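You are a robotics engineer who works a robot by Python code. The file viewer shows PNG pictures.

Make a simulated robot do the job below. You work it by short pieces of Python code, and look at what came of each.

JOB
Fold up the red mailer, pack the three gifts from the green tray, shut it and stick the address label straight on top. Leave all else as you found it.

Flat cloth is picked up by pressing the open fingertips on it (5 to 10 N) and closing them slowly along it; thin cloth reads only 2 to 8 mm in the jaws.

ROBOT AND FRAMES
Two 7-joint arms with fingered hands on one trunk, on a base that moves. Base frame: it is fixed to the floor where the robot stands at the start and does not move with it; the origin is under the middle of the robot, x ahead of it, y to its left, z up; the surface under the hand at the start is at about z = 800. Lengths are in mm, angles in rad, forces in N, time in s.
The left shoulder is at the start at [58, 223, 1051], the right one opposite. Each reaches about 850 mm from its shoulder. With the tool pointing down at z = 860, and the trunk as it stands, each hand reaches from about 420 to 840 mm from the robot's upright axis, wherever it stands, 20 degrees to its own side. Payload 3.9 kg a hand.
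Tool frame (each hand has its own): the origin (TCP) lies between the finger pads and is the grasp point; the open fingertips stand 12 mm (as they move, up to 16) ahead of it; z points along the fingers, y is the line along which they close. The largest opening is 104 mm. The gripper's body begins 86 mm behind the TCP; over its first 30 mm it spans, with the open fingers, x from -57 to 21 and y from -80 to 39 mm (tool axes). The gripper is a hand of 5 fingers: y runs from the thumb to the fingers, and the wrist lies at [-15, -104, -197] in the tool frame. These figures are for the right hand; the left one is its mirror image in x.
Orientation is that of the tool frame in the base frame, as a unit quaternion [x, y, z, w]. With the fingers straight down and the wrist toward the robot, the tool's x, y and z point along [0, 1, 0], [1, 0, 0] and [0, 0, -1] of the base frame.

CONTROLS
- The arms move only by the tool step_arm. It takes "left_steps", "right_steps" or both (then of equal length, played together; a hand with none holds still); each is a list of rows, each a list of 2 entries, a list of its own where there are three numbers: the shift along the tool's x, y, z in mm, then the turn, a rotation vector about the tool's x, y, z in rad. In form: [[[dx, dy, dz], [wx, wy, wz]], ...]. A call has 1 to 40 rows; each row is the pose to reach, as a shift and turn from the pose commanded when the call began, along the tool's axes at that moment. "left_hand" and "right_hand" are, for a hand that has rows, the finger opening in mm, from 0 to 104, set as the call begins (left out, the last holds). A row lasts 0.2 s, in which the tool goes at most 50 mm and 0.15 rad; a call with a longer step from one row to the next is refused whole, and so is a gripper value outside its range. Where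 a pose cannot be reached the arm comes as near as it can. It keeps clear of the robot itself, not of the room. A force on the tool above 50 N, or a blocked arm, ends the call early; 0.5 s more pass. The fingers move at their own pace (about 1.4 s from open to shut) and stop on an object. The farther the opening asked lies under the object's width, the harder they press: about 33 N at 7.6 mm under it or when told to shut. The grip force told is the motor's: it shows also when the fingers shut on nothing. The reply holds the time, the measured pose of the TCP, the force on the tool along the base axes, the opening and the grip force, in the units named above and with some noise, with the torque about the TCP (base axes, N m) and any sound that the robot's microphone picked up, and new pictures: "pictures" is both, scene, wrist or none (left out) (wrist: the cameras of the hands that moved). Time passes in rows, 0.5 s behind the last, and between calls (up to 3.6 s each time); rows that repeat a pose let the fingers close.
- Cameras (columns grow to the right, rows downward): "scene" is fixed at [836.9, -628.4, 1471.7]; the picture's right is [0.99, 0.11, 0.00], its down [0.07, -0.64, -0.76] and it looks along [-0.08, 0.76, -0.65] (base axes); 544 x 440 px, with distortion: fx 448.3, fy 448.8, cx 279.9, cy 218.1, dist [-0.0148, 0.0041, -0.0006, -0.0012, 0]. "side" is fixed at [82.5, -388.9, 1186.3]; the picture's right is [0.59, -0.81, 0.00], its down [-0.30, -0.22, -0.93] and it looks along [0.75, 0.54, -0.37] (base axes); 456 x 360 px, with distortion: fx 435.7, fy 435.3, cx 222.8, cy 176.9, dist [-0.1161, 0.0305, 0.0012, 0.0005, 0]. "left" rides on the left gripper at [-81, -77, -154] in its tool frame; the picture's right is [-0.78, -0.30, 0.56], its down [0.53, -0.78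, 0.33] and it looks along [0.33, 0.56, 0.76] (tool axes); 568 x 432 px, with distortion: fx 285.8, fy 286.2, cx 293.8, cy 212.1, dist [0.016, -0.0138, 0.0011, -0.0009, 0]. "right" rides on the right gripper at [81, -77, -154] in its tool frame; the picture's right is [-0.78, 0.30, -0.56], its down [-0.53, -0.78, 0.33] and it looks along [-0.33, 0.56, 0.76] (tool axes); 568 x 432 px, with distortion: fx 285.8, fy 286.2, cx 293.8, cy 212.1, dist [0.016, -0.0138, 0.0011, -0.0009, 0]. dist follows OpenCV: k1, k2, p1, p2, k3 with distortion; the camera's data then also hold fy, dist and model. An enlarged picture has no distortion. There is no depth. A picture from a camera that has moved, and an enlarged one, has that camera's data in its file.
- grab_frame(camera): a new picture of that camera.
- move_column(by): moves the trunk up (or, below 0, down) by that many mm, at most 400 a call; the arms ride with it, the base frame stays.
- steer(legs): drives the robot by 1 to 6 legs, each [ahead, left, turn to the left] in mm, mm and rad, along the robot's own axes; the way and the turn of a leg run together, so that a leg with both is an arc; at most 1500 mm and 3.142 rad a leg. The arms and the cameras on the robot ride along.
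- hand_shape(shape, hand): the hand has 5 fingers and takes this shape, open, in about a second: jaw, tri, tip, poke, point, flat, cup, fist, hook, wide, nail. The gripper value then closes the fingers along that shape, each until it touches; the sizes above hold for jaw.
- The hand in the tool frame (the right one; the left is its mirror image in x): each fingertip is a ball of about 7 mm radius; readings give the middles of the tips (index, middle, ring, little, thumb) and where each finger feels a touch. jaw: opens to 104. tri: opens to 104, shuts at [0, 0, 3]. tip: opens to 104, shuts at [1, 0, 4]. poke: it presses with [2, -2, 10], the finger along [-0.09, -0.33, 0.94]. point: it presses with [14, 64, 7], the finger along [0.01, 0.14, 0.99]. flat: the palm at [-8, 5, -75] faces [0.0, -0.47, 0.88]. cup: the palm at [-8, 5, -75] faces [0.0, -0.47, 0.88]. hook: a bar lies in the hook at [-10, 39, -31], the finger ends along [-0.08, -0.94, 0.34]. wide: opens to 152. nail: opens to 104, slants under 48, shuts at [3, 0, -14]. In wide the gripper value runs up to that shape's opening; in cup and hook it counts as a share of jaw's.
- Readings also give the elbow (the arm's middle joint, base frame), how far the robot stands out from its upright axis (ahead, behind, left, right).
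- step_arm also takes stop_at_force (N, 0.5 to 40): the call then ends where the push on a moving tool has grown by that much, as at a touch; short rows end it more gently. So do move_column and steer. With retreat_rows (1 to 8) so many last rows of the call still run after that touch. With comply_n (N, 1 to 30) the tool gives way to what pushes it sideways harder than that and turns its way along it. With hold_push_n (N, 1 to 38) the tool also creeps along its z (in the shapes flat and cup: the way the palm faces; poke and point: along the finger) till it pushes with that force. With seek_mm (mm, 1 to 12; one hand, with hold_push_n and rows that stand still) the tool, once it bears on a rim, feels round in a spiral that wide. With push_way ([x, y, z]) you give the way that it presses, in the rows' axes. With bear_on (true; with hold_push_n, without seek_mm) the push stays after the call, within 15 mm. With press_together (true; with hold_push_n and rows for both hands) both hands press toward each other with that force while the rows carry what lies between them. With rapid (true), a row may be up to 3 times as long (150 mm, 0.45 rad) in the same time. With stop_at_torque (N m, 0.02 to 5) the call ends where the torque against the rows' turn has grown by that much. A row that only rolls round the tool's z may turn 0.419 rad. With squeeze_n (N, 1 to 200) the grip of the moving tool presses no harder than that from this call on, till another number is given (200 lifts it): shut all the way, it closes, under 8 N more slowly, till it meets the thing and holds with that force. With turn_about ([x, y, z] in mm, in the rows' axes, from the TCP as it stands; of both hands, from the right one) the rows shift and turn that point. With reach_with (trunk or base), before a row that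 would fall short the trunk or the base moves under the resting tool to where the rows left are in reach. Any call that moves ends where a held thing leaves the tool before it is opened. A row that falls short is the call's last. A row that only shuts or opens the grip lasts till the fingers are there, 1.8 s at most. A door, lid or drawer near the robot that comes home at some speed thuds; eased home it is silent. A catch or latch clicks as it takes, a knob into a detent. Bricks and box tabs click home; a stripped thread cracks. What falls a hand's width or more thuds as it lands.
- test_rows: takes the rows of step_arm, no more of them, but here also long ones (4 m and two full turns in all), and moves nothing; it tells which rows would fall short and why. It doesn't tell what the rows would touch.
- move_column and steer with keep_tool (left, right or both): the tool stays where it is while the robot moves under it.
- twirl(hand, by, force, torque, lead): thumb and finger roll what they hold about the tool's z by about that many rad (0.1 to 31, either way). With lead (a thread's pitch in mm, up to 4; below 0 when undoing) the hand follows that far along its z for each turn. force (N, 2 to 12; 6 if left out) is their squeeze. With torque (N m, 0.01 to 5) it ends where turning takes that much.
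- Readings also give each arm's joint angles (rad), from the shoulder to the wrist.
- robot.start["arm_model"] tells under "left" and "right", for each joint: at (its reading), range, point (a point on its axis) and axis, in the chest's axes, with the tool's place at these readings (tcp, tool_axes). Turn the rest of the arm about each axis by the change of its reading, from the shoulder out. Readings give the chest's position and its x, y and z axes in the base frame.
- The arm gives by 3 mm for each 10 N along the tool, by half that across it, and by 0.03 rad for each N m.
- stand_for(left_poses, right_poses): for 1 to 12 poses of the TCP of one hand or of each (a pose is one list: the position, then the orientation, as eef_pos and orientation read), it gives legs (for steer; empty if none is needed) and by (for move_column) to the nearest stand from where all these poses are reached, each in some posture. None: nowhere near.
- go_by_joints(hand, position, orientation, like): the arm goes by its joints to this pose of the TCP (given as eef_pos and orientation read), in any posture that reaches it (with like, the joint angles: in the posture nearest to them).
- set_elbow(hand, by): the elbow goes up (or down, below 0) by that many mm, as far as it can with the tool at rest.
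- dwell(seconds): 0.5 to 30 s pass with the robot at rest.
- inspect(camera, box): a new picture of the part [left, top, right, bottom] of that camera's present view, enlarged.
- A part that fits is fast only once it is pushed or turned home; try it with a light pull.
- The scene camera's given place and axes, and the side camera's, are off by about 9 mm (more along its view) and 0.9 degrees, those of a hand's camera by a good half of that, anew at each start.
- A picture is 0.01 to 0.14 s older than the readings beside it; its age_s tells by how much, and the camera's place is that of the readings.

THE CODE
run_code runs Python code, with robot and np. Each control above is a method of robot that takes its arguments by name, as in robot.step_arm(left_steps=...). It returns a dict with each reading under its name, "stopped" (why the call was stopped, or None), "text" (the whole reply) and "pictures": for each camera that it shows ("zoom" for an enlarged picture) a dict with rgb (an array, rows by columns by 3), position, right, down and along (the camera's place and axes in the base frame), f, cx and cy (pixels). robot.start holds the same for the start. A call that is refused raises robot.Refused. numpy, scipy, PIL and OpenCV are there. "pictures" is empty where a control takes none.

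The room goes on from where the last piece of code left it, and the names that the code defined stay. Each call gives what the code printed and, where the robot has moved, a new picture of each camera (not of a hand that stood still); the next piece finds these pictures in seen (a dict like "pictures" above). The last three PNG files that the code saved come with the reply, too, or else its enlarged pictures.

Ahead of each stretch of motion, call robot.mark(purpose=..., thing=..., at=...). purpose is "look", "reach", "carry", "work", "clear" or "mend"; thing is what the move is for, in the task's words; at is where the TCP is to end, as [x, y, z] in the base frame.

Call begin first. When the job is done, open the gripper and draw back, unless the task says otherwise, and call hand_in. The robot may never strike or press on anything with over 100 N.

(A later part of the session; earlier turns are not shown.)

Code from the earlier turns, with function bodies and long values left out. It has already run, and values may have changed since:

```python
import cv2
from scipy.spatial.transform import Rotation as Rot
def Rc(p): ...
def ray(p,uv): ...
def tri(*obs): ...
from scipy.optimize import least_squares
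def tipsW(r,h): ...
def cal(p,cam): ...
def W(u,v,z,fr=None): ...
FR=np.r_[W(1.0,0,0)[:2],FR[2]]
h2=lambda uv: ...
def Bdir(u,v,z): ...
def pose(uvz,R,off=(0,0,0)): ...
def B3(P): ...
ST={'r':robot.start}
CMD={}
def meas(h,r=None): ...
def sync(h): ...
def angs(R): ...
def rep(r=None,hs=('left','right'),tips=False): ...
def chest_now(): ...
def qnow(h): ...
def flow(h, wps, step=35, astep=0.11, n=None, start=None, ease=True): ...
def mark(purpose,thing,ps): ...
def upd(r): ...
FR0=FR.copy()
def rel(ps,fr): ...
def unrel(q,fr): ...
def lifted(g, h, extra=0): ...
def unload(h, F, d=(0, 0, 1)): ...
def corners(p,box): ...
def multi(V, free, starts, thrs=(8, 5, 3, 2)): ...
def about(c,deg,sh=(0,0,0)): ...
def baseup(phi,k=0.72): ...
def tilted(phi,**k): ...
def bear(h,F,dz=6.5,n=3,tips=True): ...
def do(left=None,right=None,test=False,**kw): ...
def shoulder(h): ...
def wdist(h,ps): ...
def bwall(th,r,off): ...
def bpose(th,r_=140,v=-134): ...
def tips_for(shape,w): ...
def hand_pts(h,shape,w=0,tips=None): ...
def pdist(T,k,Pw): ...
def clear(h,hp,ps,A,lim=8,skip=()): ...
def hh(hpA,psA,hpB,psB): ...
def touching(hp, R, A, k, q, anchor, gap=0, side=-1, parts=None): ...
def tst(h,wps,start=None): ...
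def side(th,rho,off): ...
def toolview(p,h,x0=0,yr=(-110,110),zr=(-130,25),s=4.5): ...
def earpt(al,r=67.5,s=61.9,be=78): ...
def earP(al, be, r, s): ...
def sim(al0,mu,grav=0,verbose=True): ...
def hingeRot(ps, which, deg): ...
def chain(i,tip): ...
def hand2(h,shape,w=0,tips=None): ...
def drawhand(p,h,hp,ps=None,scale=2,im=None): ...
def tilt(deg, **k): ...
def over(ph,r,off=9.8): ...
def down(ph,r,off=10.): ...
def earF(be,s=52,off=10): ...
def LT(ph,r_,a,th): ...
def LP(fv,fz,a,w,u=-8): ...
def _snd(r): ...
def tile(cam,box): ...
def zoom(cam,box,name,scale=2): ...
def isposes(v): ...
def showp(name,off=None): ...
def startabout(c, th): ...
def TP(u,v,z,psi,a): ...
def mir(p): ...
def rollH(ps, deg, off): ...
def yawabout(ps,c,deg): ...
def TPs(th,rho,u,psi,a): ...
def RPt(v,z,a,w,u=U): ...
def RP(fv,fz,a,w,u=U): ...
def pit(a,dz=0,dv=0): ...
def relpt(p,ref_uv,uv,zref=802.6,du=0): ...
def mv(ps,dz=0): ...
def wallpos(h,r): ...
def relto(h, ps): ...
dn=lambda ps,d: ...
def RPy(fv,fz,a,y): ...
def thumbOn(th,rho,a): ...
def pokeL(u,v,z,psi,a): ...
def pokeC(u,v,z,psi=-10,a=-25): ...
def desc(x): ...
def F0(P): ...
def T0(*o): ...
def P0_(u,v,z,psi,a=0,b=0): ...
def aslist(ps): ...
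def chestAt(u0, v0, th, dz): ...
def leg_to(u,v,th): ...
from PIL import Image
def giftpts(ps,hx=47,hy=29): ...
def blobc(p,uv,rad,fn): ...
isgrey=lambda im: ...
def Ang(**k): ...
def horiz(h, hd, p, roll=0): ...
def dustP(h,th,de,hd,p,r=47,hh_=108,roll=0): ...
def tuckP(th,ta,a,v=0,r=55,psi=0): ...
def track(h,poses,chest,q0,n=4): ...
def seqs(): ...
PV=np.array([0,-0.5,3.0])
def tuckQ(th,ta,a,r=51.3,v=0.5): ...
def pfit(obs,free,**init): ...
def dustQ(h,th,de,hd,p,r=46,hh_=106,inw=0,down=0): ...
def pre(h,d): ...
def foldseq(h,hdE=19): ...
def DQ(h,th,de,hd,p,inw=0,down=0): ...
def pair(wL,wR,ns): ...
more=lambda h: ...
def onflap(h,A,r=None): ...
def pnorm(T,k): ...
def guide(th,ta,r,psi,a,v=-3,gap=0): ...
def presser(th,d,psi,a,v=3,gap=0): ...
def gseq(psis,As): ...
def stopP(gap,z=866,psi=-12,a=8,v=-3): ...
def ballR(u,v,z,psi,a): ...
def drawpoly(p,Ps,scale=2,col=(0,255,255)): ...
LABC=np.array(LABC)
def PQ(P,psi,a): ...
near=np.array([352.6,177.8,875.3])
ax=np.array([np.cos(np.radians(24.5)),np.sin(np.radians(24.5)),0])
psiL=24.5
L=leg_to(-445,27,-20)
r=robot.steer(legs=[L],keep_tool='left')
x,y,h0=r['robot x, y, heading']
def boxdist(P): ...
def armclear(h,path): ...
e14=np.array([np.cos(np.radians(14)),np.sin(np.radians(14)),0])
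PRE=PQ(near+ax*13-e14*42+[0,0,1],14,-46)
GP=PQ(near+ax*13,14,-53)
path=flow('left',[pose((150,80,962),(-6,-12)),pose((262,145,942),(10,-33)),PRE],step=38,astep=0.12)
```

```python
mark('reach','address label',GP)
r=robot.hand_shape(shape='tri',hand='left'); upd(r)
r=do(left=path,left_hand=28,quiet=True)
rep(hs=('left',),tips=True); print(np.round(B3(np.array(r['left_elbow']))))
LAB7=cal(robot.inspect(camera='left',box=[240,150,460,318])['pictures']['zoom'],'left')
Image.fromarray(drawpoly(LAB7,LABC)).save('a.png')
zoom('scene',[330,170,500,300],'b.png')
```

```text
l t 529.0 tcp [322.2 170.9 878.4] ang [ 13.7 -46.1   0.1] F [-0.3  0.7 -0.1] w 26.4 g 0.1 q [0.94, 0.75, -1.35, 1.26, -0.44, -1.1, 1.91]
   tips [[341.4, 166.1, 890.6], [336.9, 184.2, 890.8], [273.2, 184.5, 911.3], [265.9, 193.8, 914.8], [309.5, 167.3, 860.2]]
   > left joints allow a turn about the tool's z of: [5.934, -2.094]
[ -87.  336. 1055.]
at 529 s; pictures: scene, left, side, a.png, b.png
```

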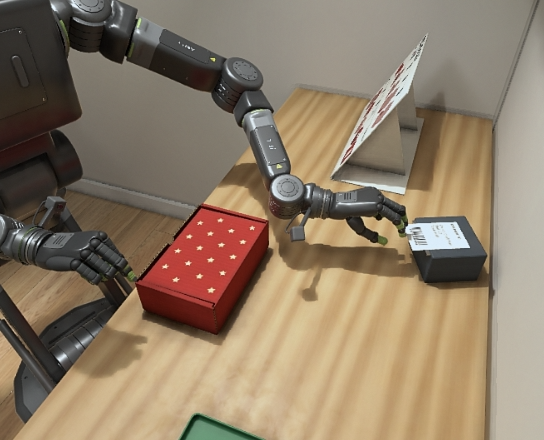

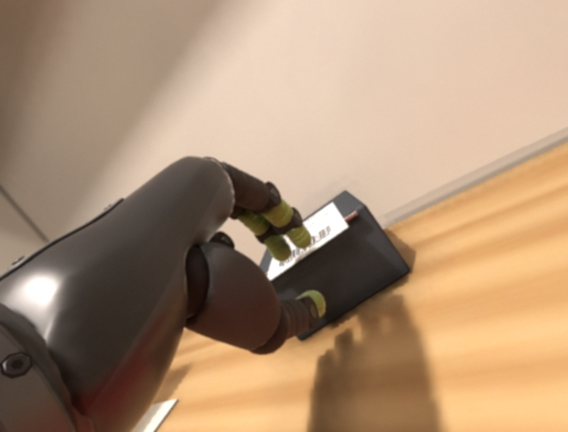

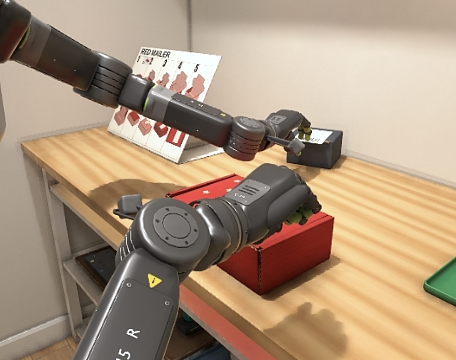

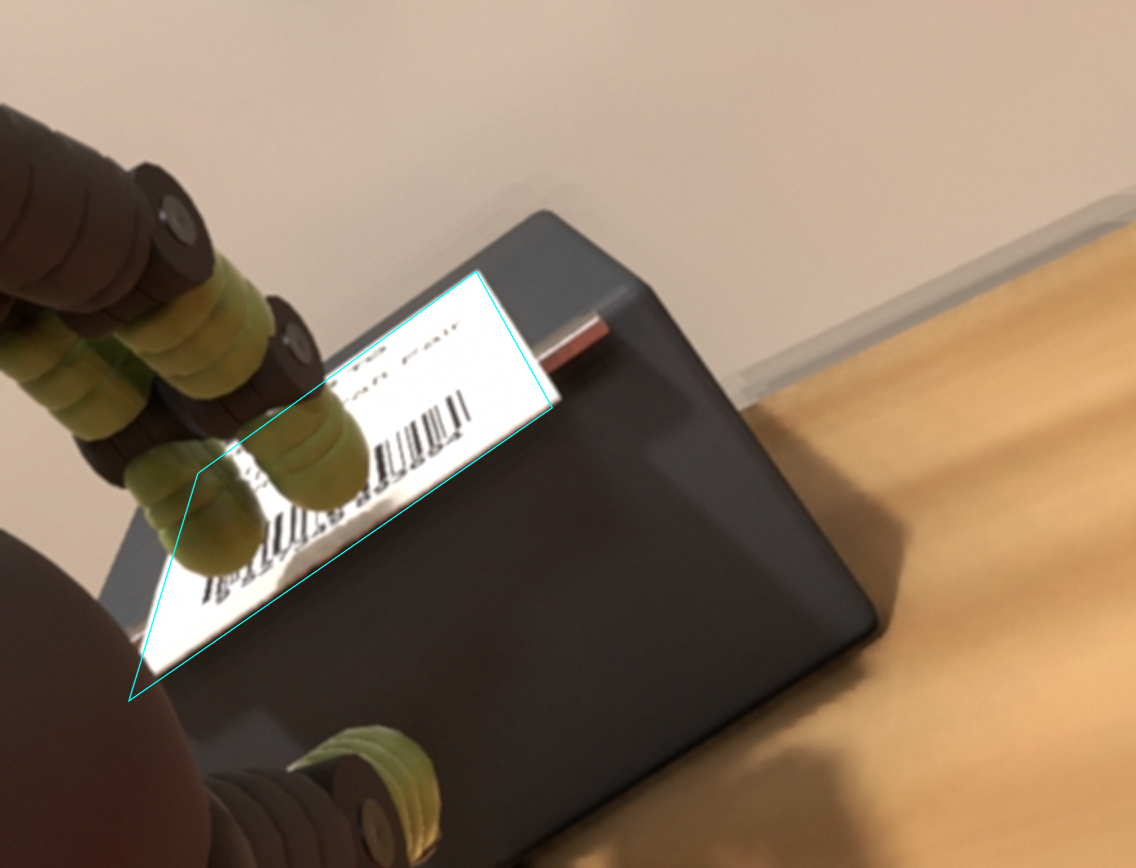

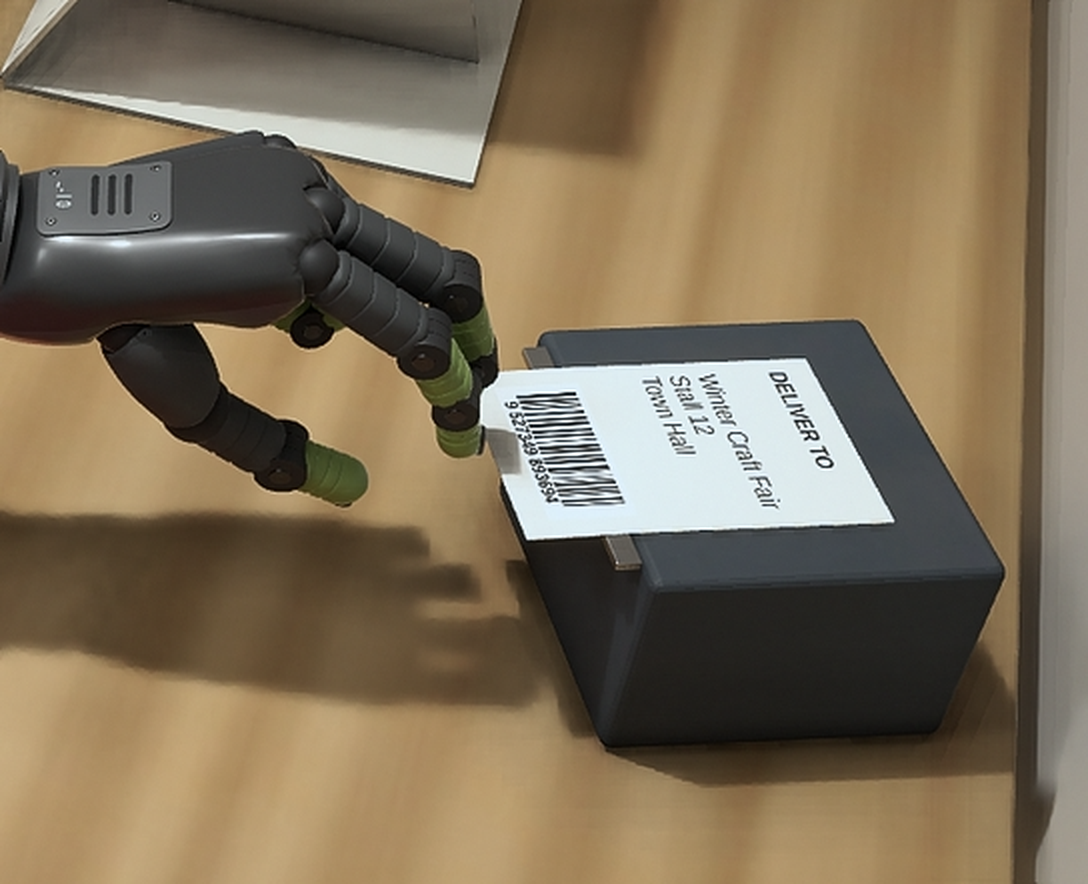

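```python
LS2=cal(robot.inspect(camera='scene',box=[330,170,500,300])['pictures']['zoom'],'scene')
print(LS2['rgb'].shape)
X,res=tri((LAB7,h2((560,400))),(LS2,h2((526,539)))); print(np.round(B3(X),1),res)
X,res=tri((LAB7,h2((478,270))),(LS2,h2((895,521)))); print(np.round(B3(X),1),res)
near[2]=876.2
GP=PQ(near+ax*14,14,-55)
P,R=GP
for w in (26.4,3):
    tips=[[-7.5,w/2+7,4],[10,w/2+7,4],[0,-w/2-7.5,3]]
    print(w,[np.round([(B3(P+R.apply(t))-near)@ax,(B3(P+R.apply(t))-near)@[-ax[1],ax[0],0],B3(P+R.apply(t))[2]-near[2]],1).tolist() for t in tips])
armclear('left',[GP])
```

```text
(442, 544, 3)
[368.1 142.2 875.9] [0.3 0.3]
[471.4 190.  877.4] [0.1 0.1]
26.4 [[25.1, -9.7, 16.4], [28.3, 7.5, 16.4], [2.6, 2.1, -16.5]]
3 [[18.5, -8.5, 6.8], [21.7, 8.7, 6.8], [9.2, 0.9, -7.0]]
[363. 183. 878.] [ 14. -55.   0.] wrist 73 fore 64 cam 139 thb 171 zmin 885 err 0 el [-112.  281.  989.]
at 529 s; pictures: 1135_zoom.png
```

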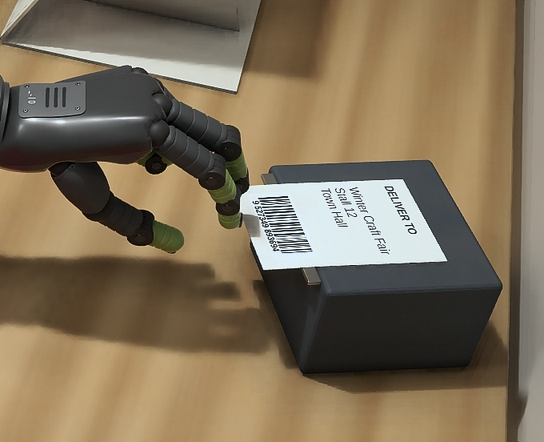

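```python
near=np.array([352.4,177.2,876.0])
GP=PQ(near+ax*15.5+[0,0,-0.3],14,-54)
r=do(left=flow('left',[GP],step=12),stop_at_force=4,quiet=True)
rep(hs=('left',),tips=True)
for t in tipsW(ST['r'],'left')[[0,1,4]]: 
    q=np.array(t); q=q if q[0]<600 else B3(q); print(np.round([(q-near)@ax,(q-near)@[-ax[1],ax[0],0],q[2]-near[2]],1))
zoom('scene',[360,190,480,280],'b.png')
```

```text
l t 531.2 tcp [364.2 183.  877.9] ang [ 13.4 -54.    0.3] F [ 0.2 -0.1  0.1] w 26.4 g 0.0 q [0.96, 0.64, -1.39, 0.96, -0.65, -1.0, 2.12]
   tips [[381.6, 177.7, 892.4], [377.1, 195.9, 892.6], [311.2, 195.7, 904.4], [303.5, 204.9, 907.2], [354.0, 180.1, 858.0]]
   > left joints allow a turn about the tool's z of: [2.967, -1.396]
[ 26.7 -11.6  16.4]
[30.2  6.8 16.6]
[  2.7   2.  -18. ]
at 531 s; pictures: scene, left, side, b.png
```

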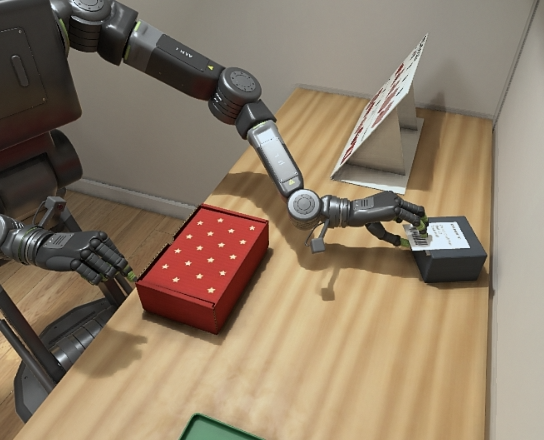

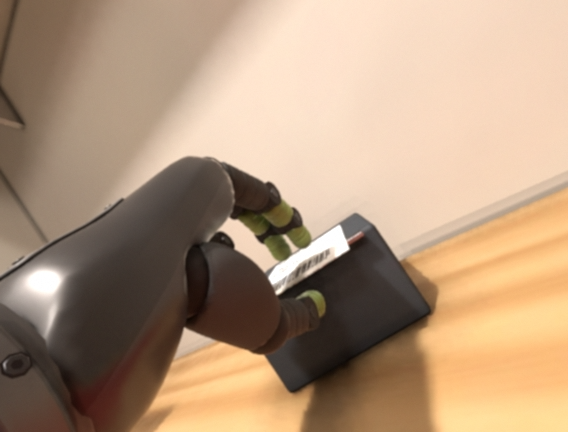

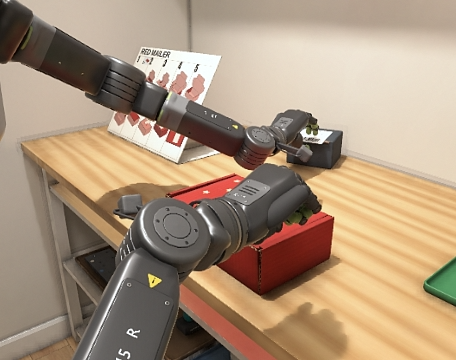

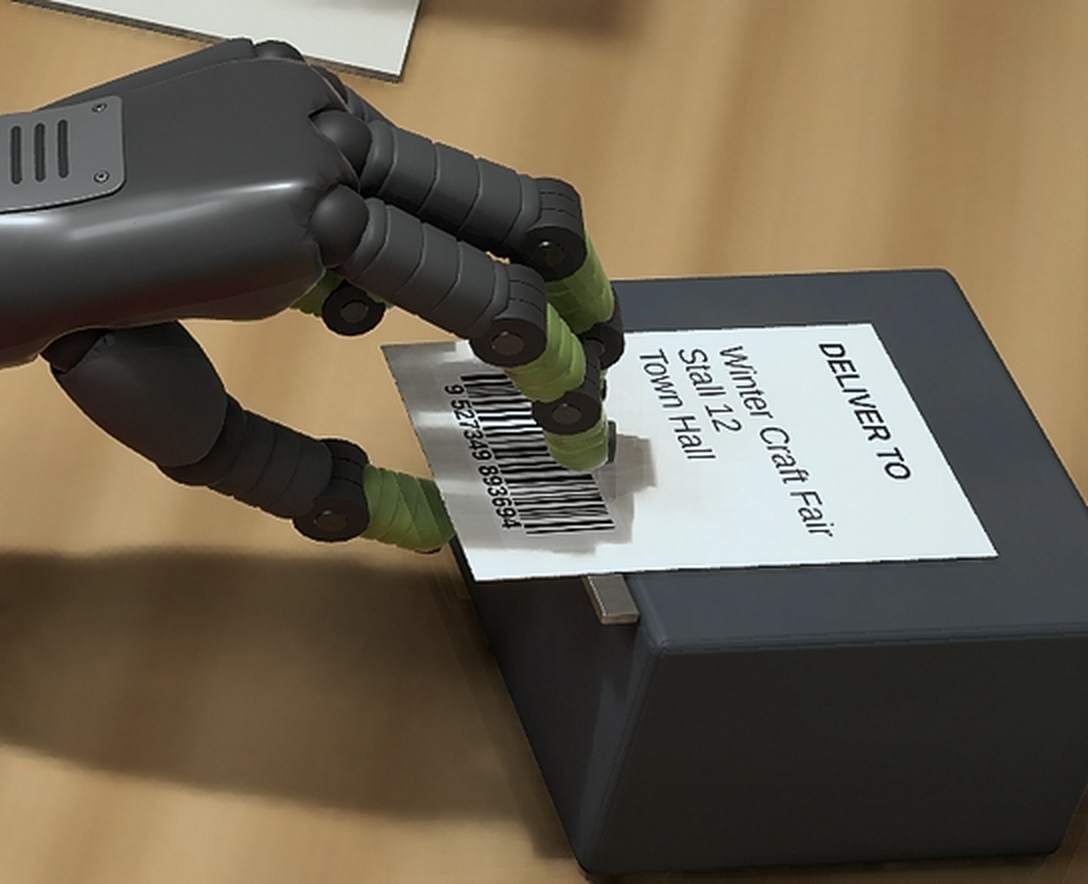

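```python
G2=(GP[0]+[0,0,0.8],GP[1])
r=do(left=[G2]*3,left_hand=0,squeeze_n=10,quiet=True)
rep(hs=('left',),tips=True)
for t in tipsW(ST['r'],'left')[[0,1,4]]: 
    q=np.array(t); print(np.round([(q-near)@ax,(q-near)@[-ax[1],ax[0],0],q[2]-near[2]],1))
zoom('scene',[360,190,480,280],'b.png'); zoom('left',[230,190,380,304],'a.png')
```

```text
l t 533.2 tcp [364.5 183.6 882.2] ang [ 13.7 -54.4   0. ] F [-0.7 -0.1  4.2] w 0.0 g 10.2 q [0.96, 0.64, -1.39, 0.97, -0.65, -1.01, 2.12]
   tips [[374.4, 176.7, 885.5], [368.6, 193.4, 886.8], [306.9, 195.0, 912.5], [299.6, 204.2, 914.9], [362.2, 183.4, 876.2]]
   > left_mean force: [-0.72, 0.43, 3.37]
   > left_touch: [[-9.3, 2.9, 5.9], [6.1, 4.1, 9.5], -, -, [-0.8, -1.9, -4.7]]
   > right_mean force: [0.0, -0.36, -0.1]
   > left joints allow a turn about the tool's z of: [2.967, -1.396]
[ 571.1 -418.5    9.5]
[ 577.5 -402.    10.8]
[ 5.662e+02 -4.055e+02  2.000e-01]
at 533 s; pictures: scene, left, side, b.png, a.png
```

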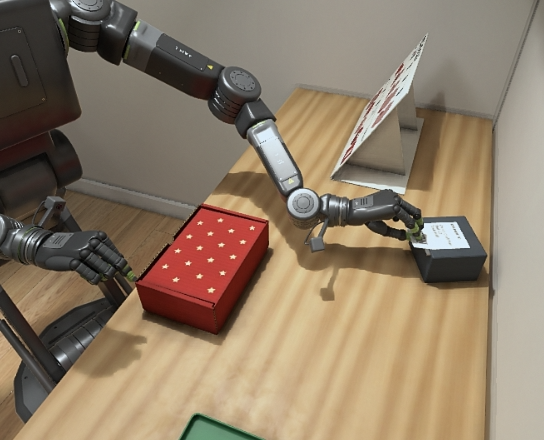

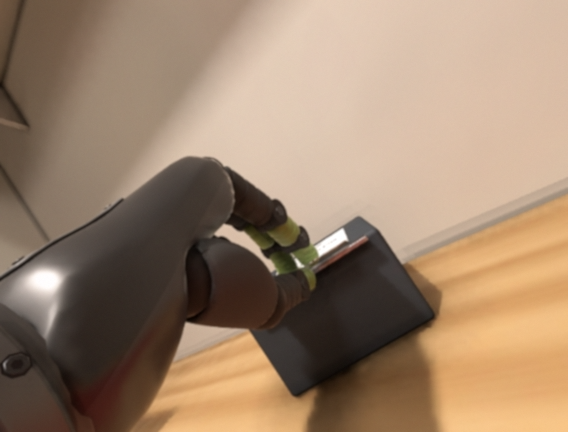

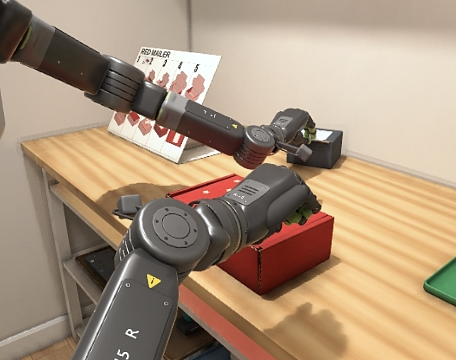

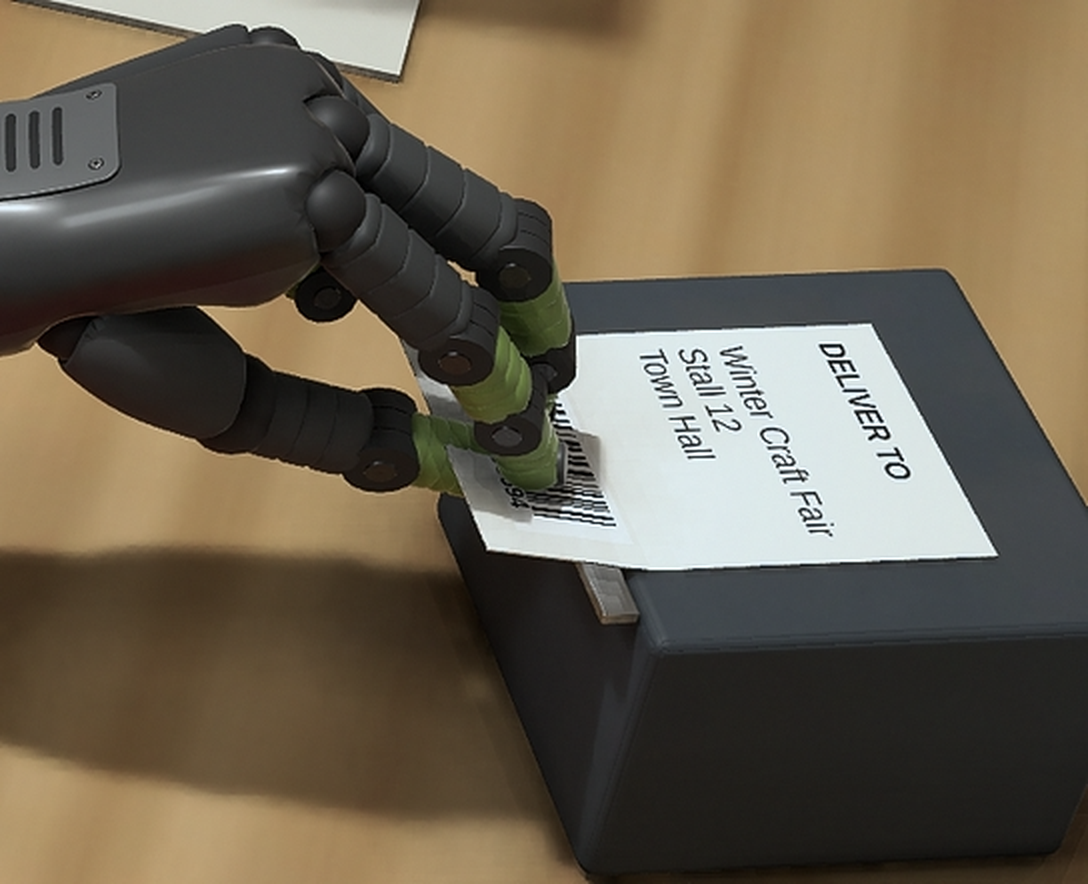

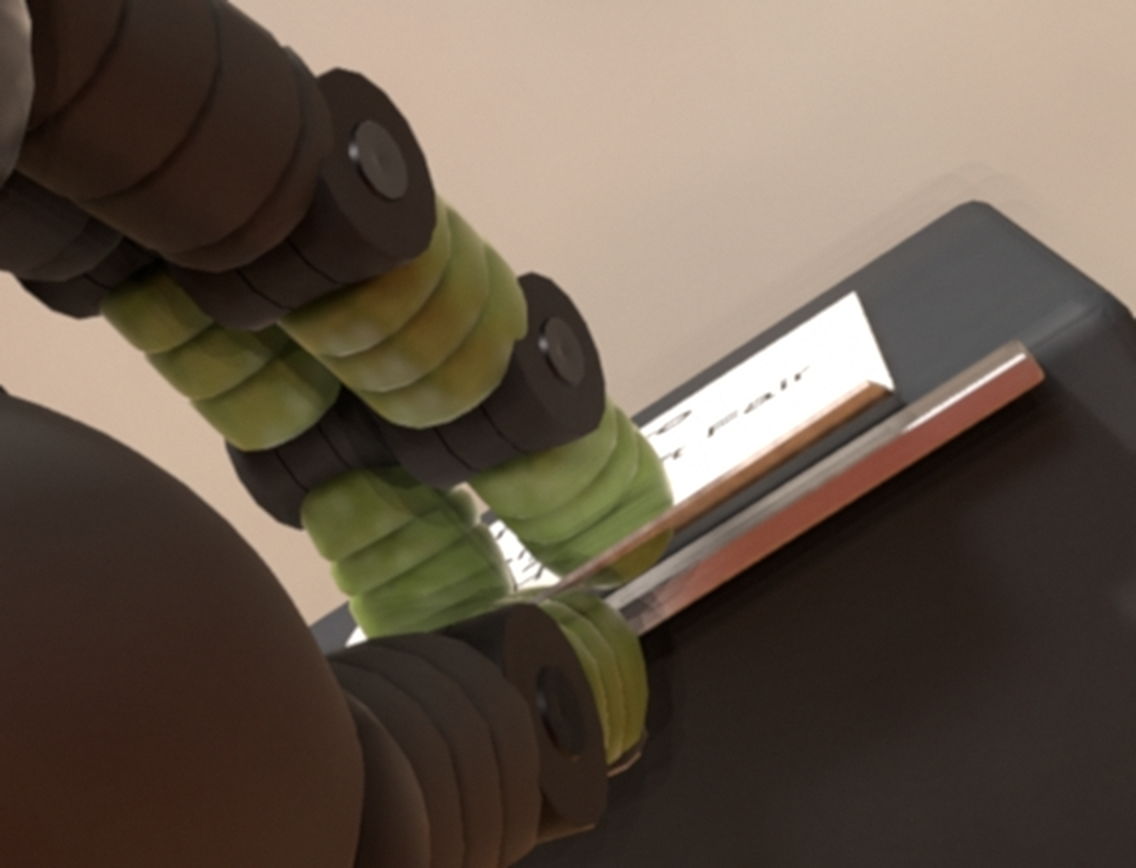

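```python
axW=Bdir(*ax)
c=CMD['left']
w1=(c[0]+axW*3.5+[0,0,13],c[1]); w2=(c[0]+axW*7+[0,0,28],c[1])
mark('carry','address label',PQ((-43,0,890),-10,-54))
r=do(left=flow('left',[w1,w2],n=6,ease=False),stop_at_force=7,quiet=True)
rep(hs=('left',),tips=True)
zoom('scene',[360,180,480,270],'b.png'); zoom('left',[230,170,420,314],'a.png')
```

```text
l t 534.9 tcp [370.5 184.8 907.8] ang [ 13.4 -54.    0.3] F [-0.2  1.1  0.3] w 0.0 g 9.8 q [0.99, 0.68, -1.36, 1.03, -0.6, -1.0, 2.04]
   tips [[379.2, 178.7, 910.5], [374.9, 194.4, 910.5], [310.3, 195.5, 943.8], [304.2, 206.9, 945.2], [369.4, 184.4, 902.7]]
   > left_touch: [[-9.0, 1.8, 4.4], [7.7, -0.1, 3.6], -, -, [0.2, -0.1, 2.4]]
   > left joints allow a turn about the tool's z of: [2.967, -1.571]
at 535 s; pictures: scene, left, side, b.png, a.png
```

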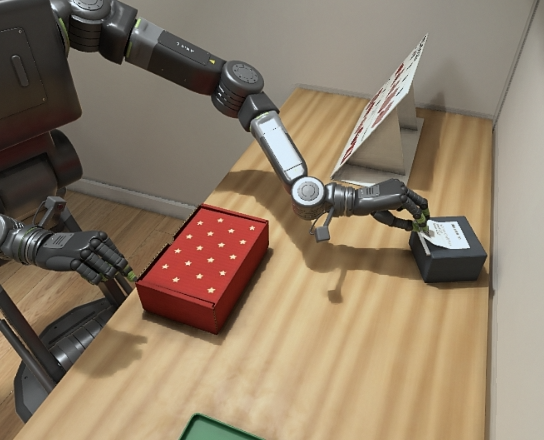

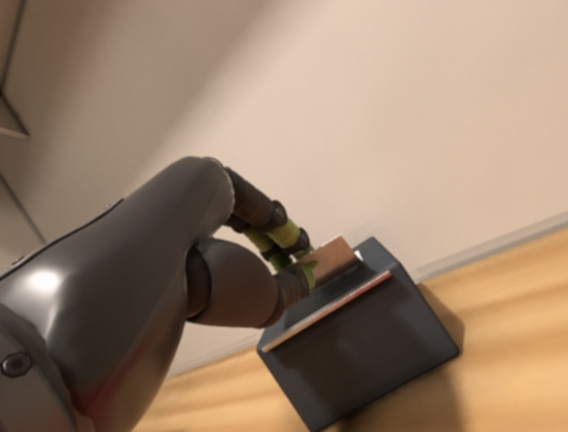

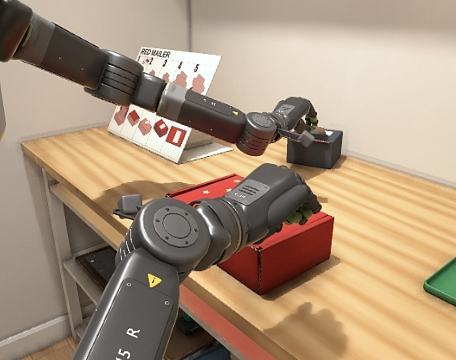

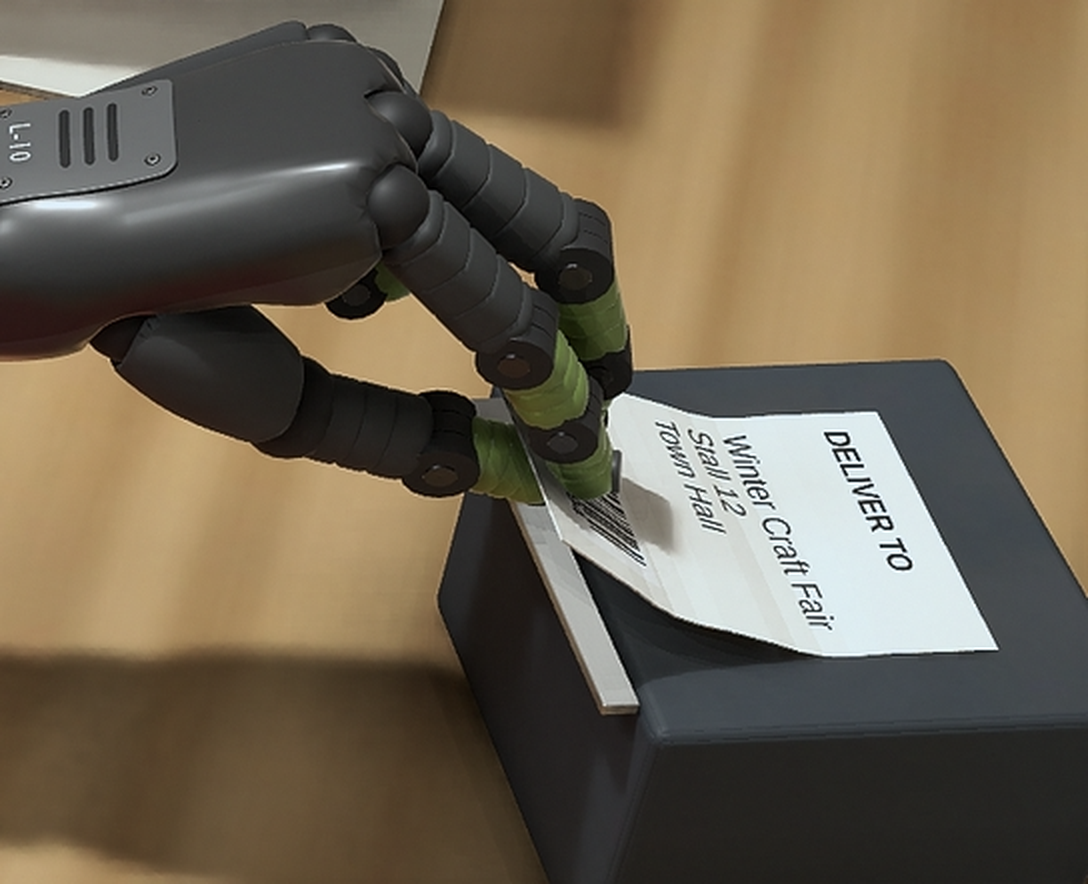

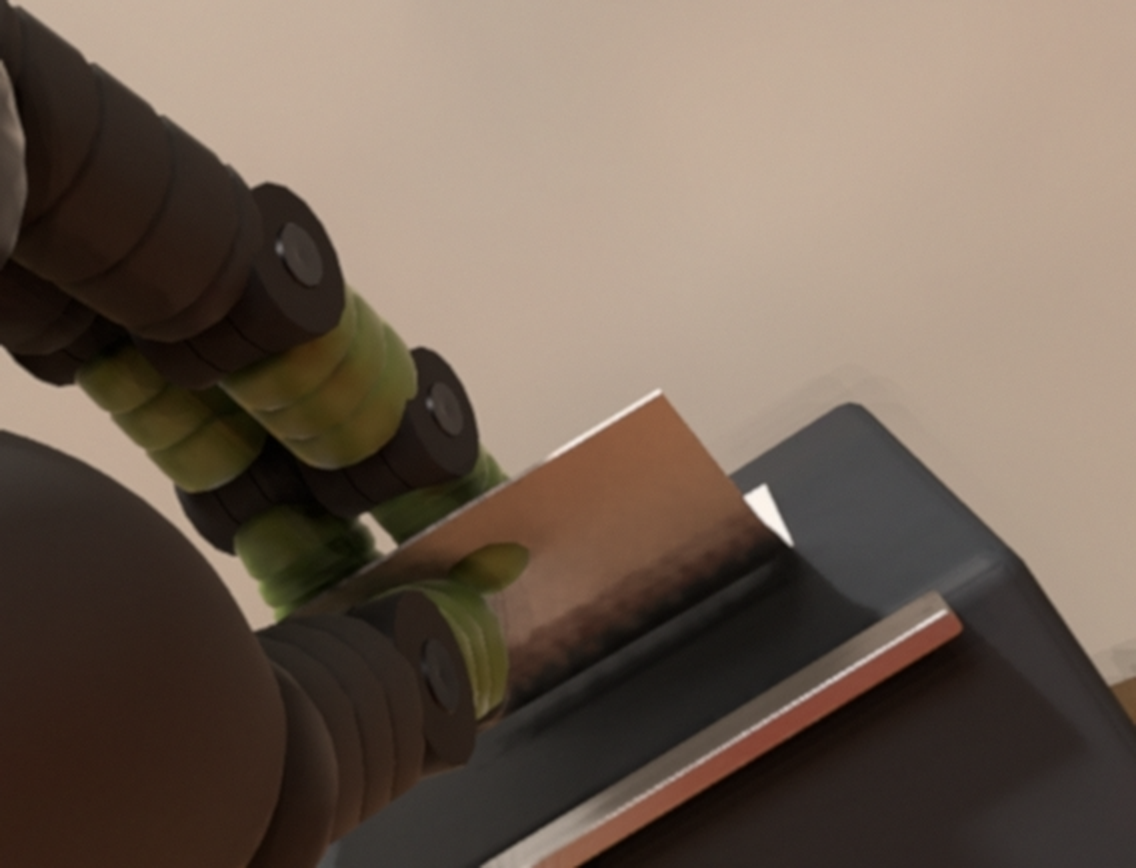

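```python
c=CMD['left']
w1=(c[0]+axW*5+[0,0,20],c[1]); w2=(c[0]+axW*8+[0,0,42],c[1]); w3=(c[0]+axW*6+[0,0,66],c[1])
r=do(left=flow('left',[w1,w2,w3],n=9,ease=False),stop_at_force=6,quiet=True)
rep(hs=('left',),tips=True)
zoom('scene',[370,150,500,270],'b.png'); zoom('left',[230,170,460,344],'a.png')
```

```text
l t 538.1 tcp [376.4 188.3 973.3] ang [ 13.5 -53.9   0.3] F [ 0.8 -1.2  0.1] w 0.0 g 10.1 q [1.08, 0.76, -1.34, 1.19, -0.48, -1.02, 1.87]
   tips [[384.6, 181.7, 974.5], [380.1, 198.8, 976.5], [316.3, 198.9, 1009.4], [310.2, 210.3, 1010.8], [375.4, 188.0, 968.2]]
   > left_touch: [[-7.8, -0.5, 3.8], [9.6, 2.5, 2.4], -, -, [0.3, 0.3, 2.9]]
   > left joints allow a turn about the tool's z of: [2.967, -1.92]
at 538 s; pictures: scene, left, side, b.png, a.png
```

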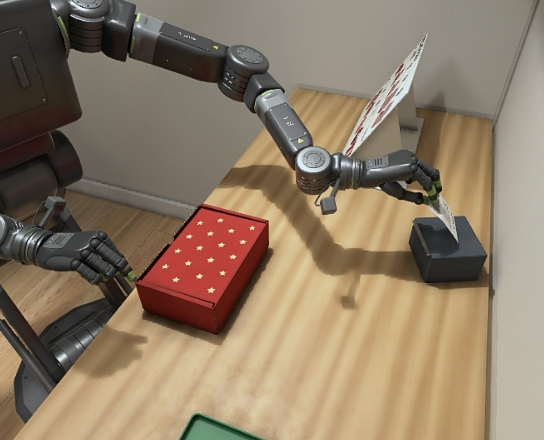

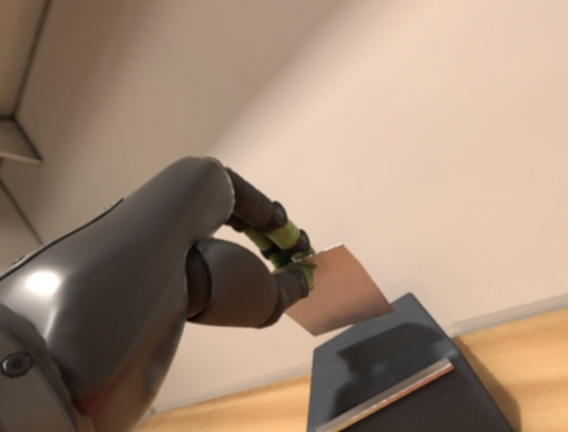

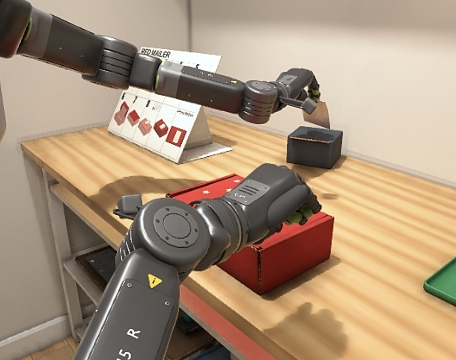

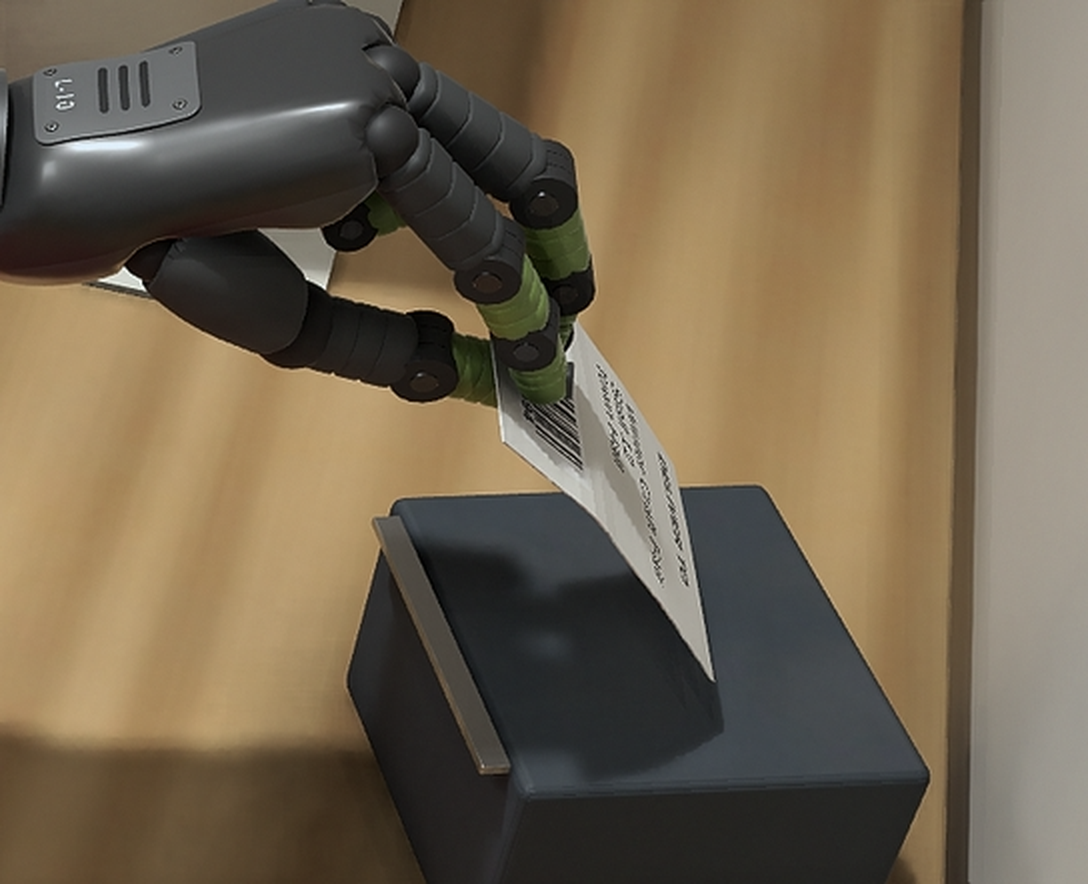

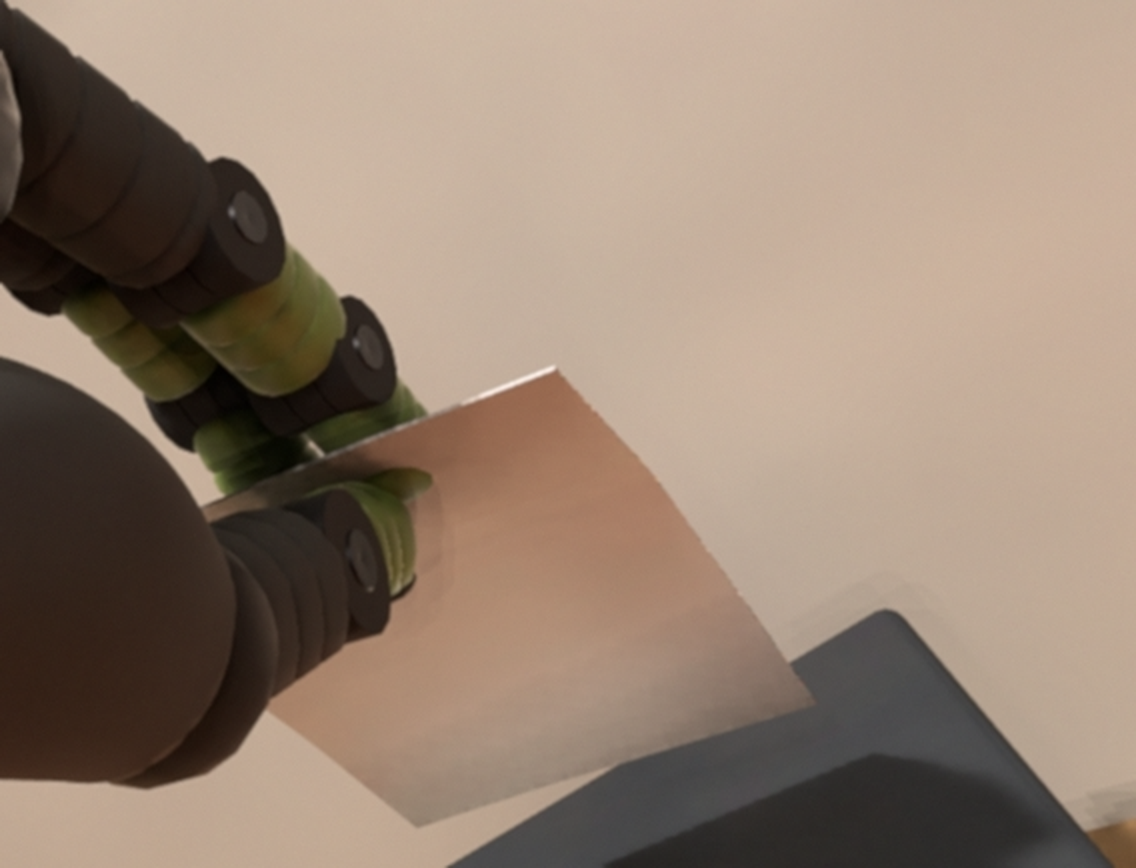

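```python
def zc(cam,box,name=None):
    p=cal(robot.inspect(camera=cam,box=box)['pictures']['zoom'],cam)
    if name: Image.fromarray(cv2.resize(p['rgb'],None,fx=2,fy=2,interpolation=cv2.INTER_CUBIC)).save(name)
    return p
Zs=zc('scene',[405,175,485,250],'a.png'); Zl=zc('left',[265,230,410,345],'b.png'); Zd=zc('side',[280,85,350,140],'c.png')
```

```text
at 538 s; pictures: a.png, b.png, c.png
```

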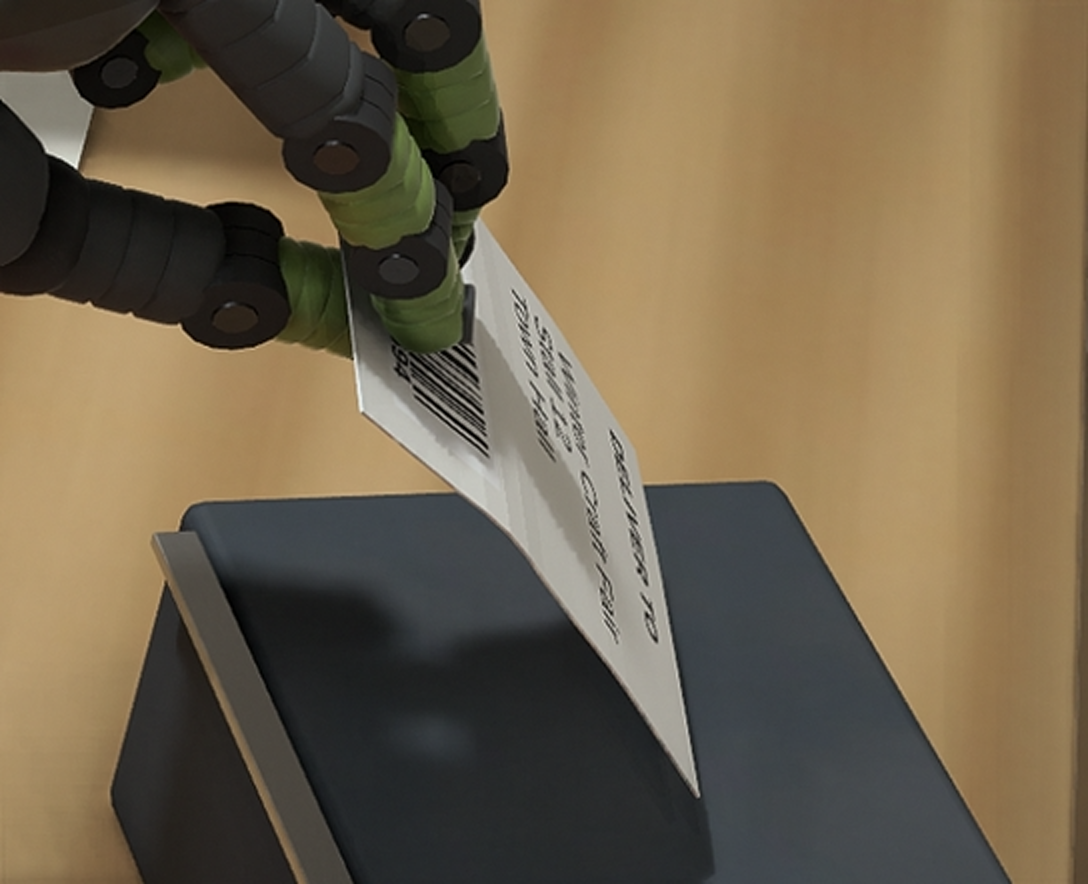

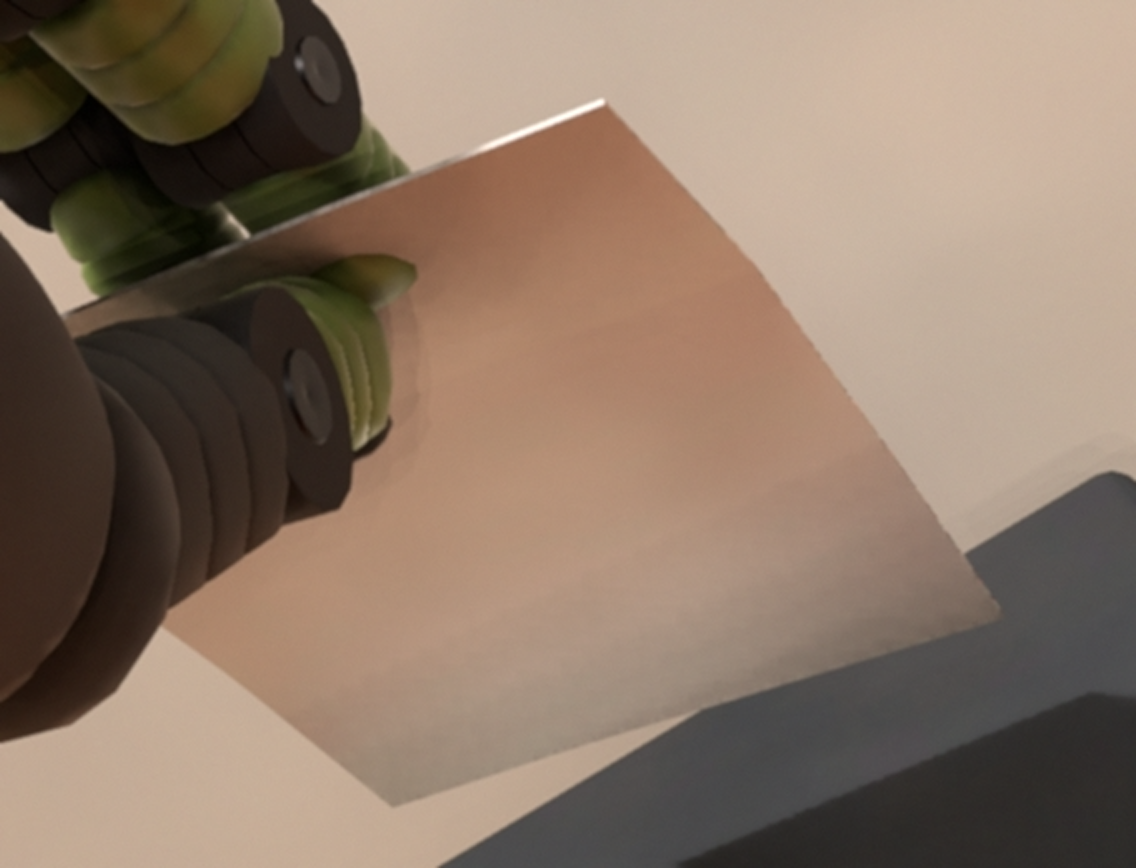

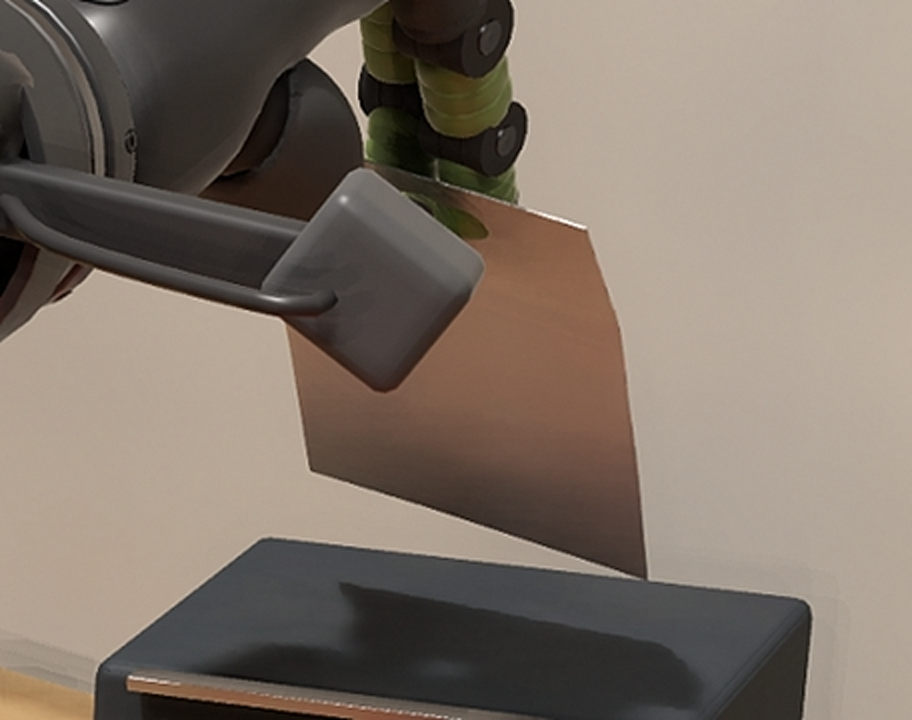

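```python
SEG=38.0; LW=38.0
def labpts(P0,R0,b1,b2):
    # label frame: x along (near->far), y left, z up; b = droop at the two hinges (deg). returns [k][side] k=0..3, side 0 = right, 1 = left
    out=[]; p=np.zeros(3); ang=0
    for k,b in enumerate((0,b1,b2,None)):
        out.append([P0+R0.apply(p+[0,-LW,0]),P0+R0.apply(p+[0,LW,0])])
        if b is None: break
        ang+=np.radians(b); p=p+SEG*np.array([np.cos(ang),0,-np.sin(ang)])
    return np.array(out)
RB=lambda: Rot.from_euler('z',FR[2])
def labfit(obs,x0,wt=None):
    def unpack(x): return W(*x[:3]),RB()*Rot.from_euler('ZYX',x[3:6],degrees=True),x[6],x[7]
    def res(x):
        L=labpts(*unpack(x)); o=[]
        for p,uv,k,s in obs:
            org,d=ray(p,h2(uv)); q=L[k,s]-org; o.append(np.cross(q,d/np.linalg.norm(d)))
        return np.concatenate(o)
    o=least_squares(res,x0); print('fit',np.round(o.x,1),'res mm',np.round(np.linalg.norm(o.fun.reshape(-1,3),axis=1),1))
    return unpack(o.x)
obs=[(Zs,(361,412),0,0),(Zs,(512,537),1,0),(Zs,(698,797),3,0),(Zs,(634,450),3,1),
     (Zl,(605,102),0,0),(Zl,(758,267),1,0),(Zl,(878,435),2,0),(Zl,(1000,613),3,0),(Zl,(393,806),3,1),
     (Zd,(587,229),0,0),(Zd,(619,327),1,0),(Zd,(647,579),3,0),(Zd,(311,469),3,1)]
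LP0,LR0,b1,b2=labfit(obs,[366,184,980,24,38,5,15,5])
L=labpts(LP0,LR0,b1,b2); print(np.round([[B3(q) for q in row] for row in L],1))
P,R=meas('left'); LT_=(R.inv().apply(LP0-P),R.inv()*LR0); print('in tool',np.round(LT_[0],1),np.round(LT_[1].as_matrix().T,3))
print('pinch in label frame',np.round(LR0.inv().apply(P+R.apply(PV)-LP0),1))
```

```text
fit [368.7 185.7 980.6  22.3  40.4  11.4   5.4  13.4] res mm [0.5 1.  0.8 0.8 1.5 1.3 1.  1.9 1.5 1.  0.8 1.4 1.2]
[[[378.3 149.4 974.9]
  [359.  222.  986.3]]

 [[405.1 160.4 950.2]
  [385.8 233.  961.7]]

 [[429.4 171.1 923. ]
  [410.1 243.7 934.5]]

 [[446.6 180.8 890.6]
  [427.3 253.4 902. ]]]
in tool [ -0.7   1.1 -10.9] [[ 0.112 -0.08   0.991]
 [ 0.989  0.107 -0.103]
 [-0.098  0.991  0.091]]
pinch in label frame [14.  -0.9 -0.4]
at 538 s; pictures: none, as the robot has not moved
```

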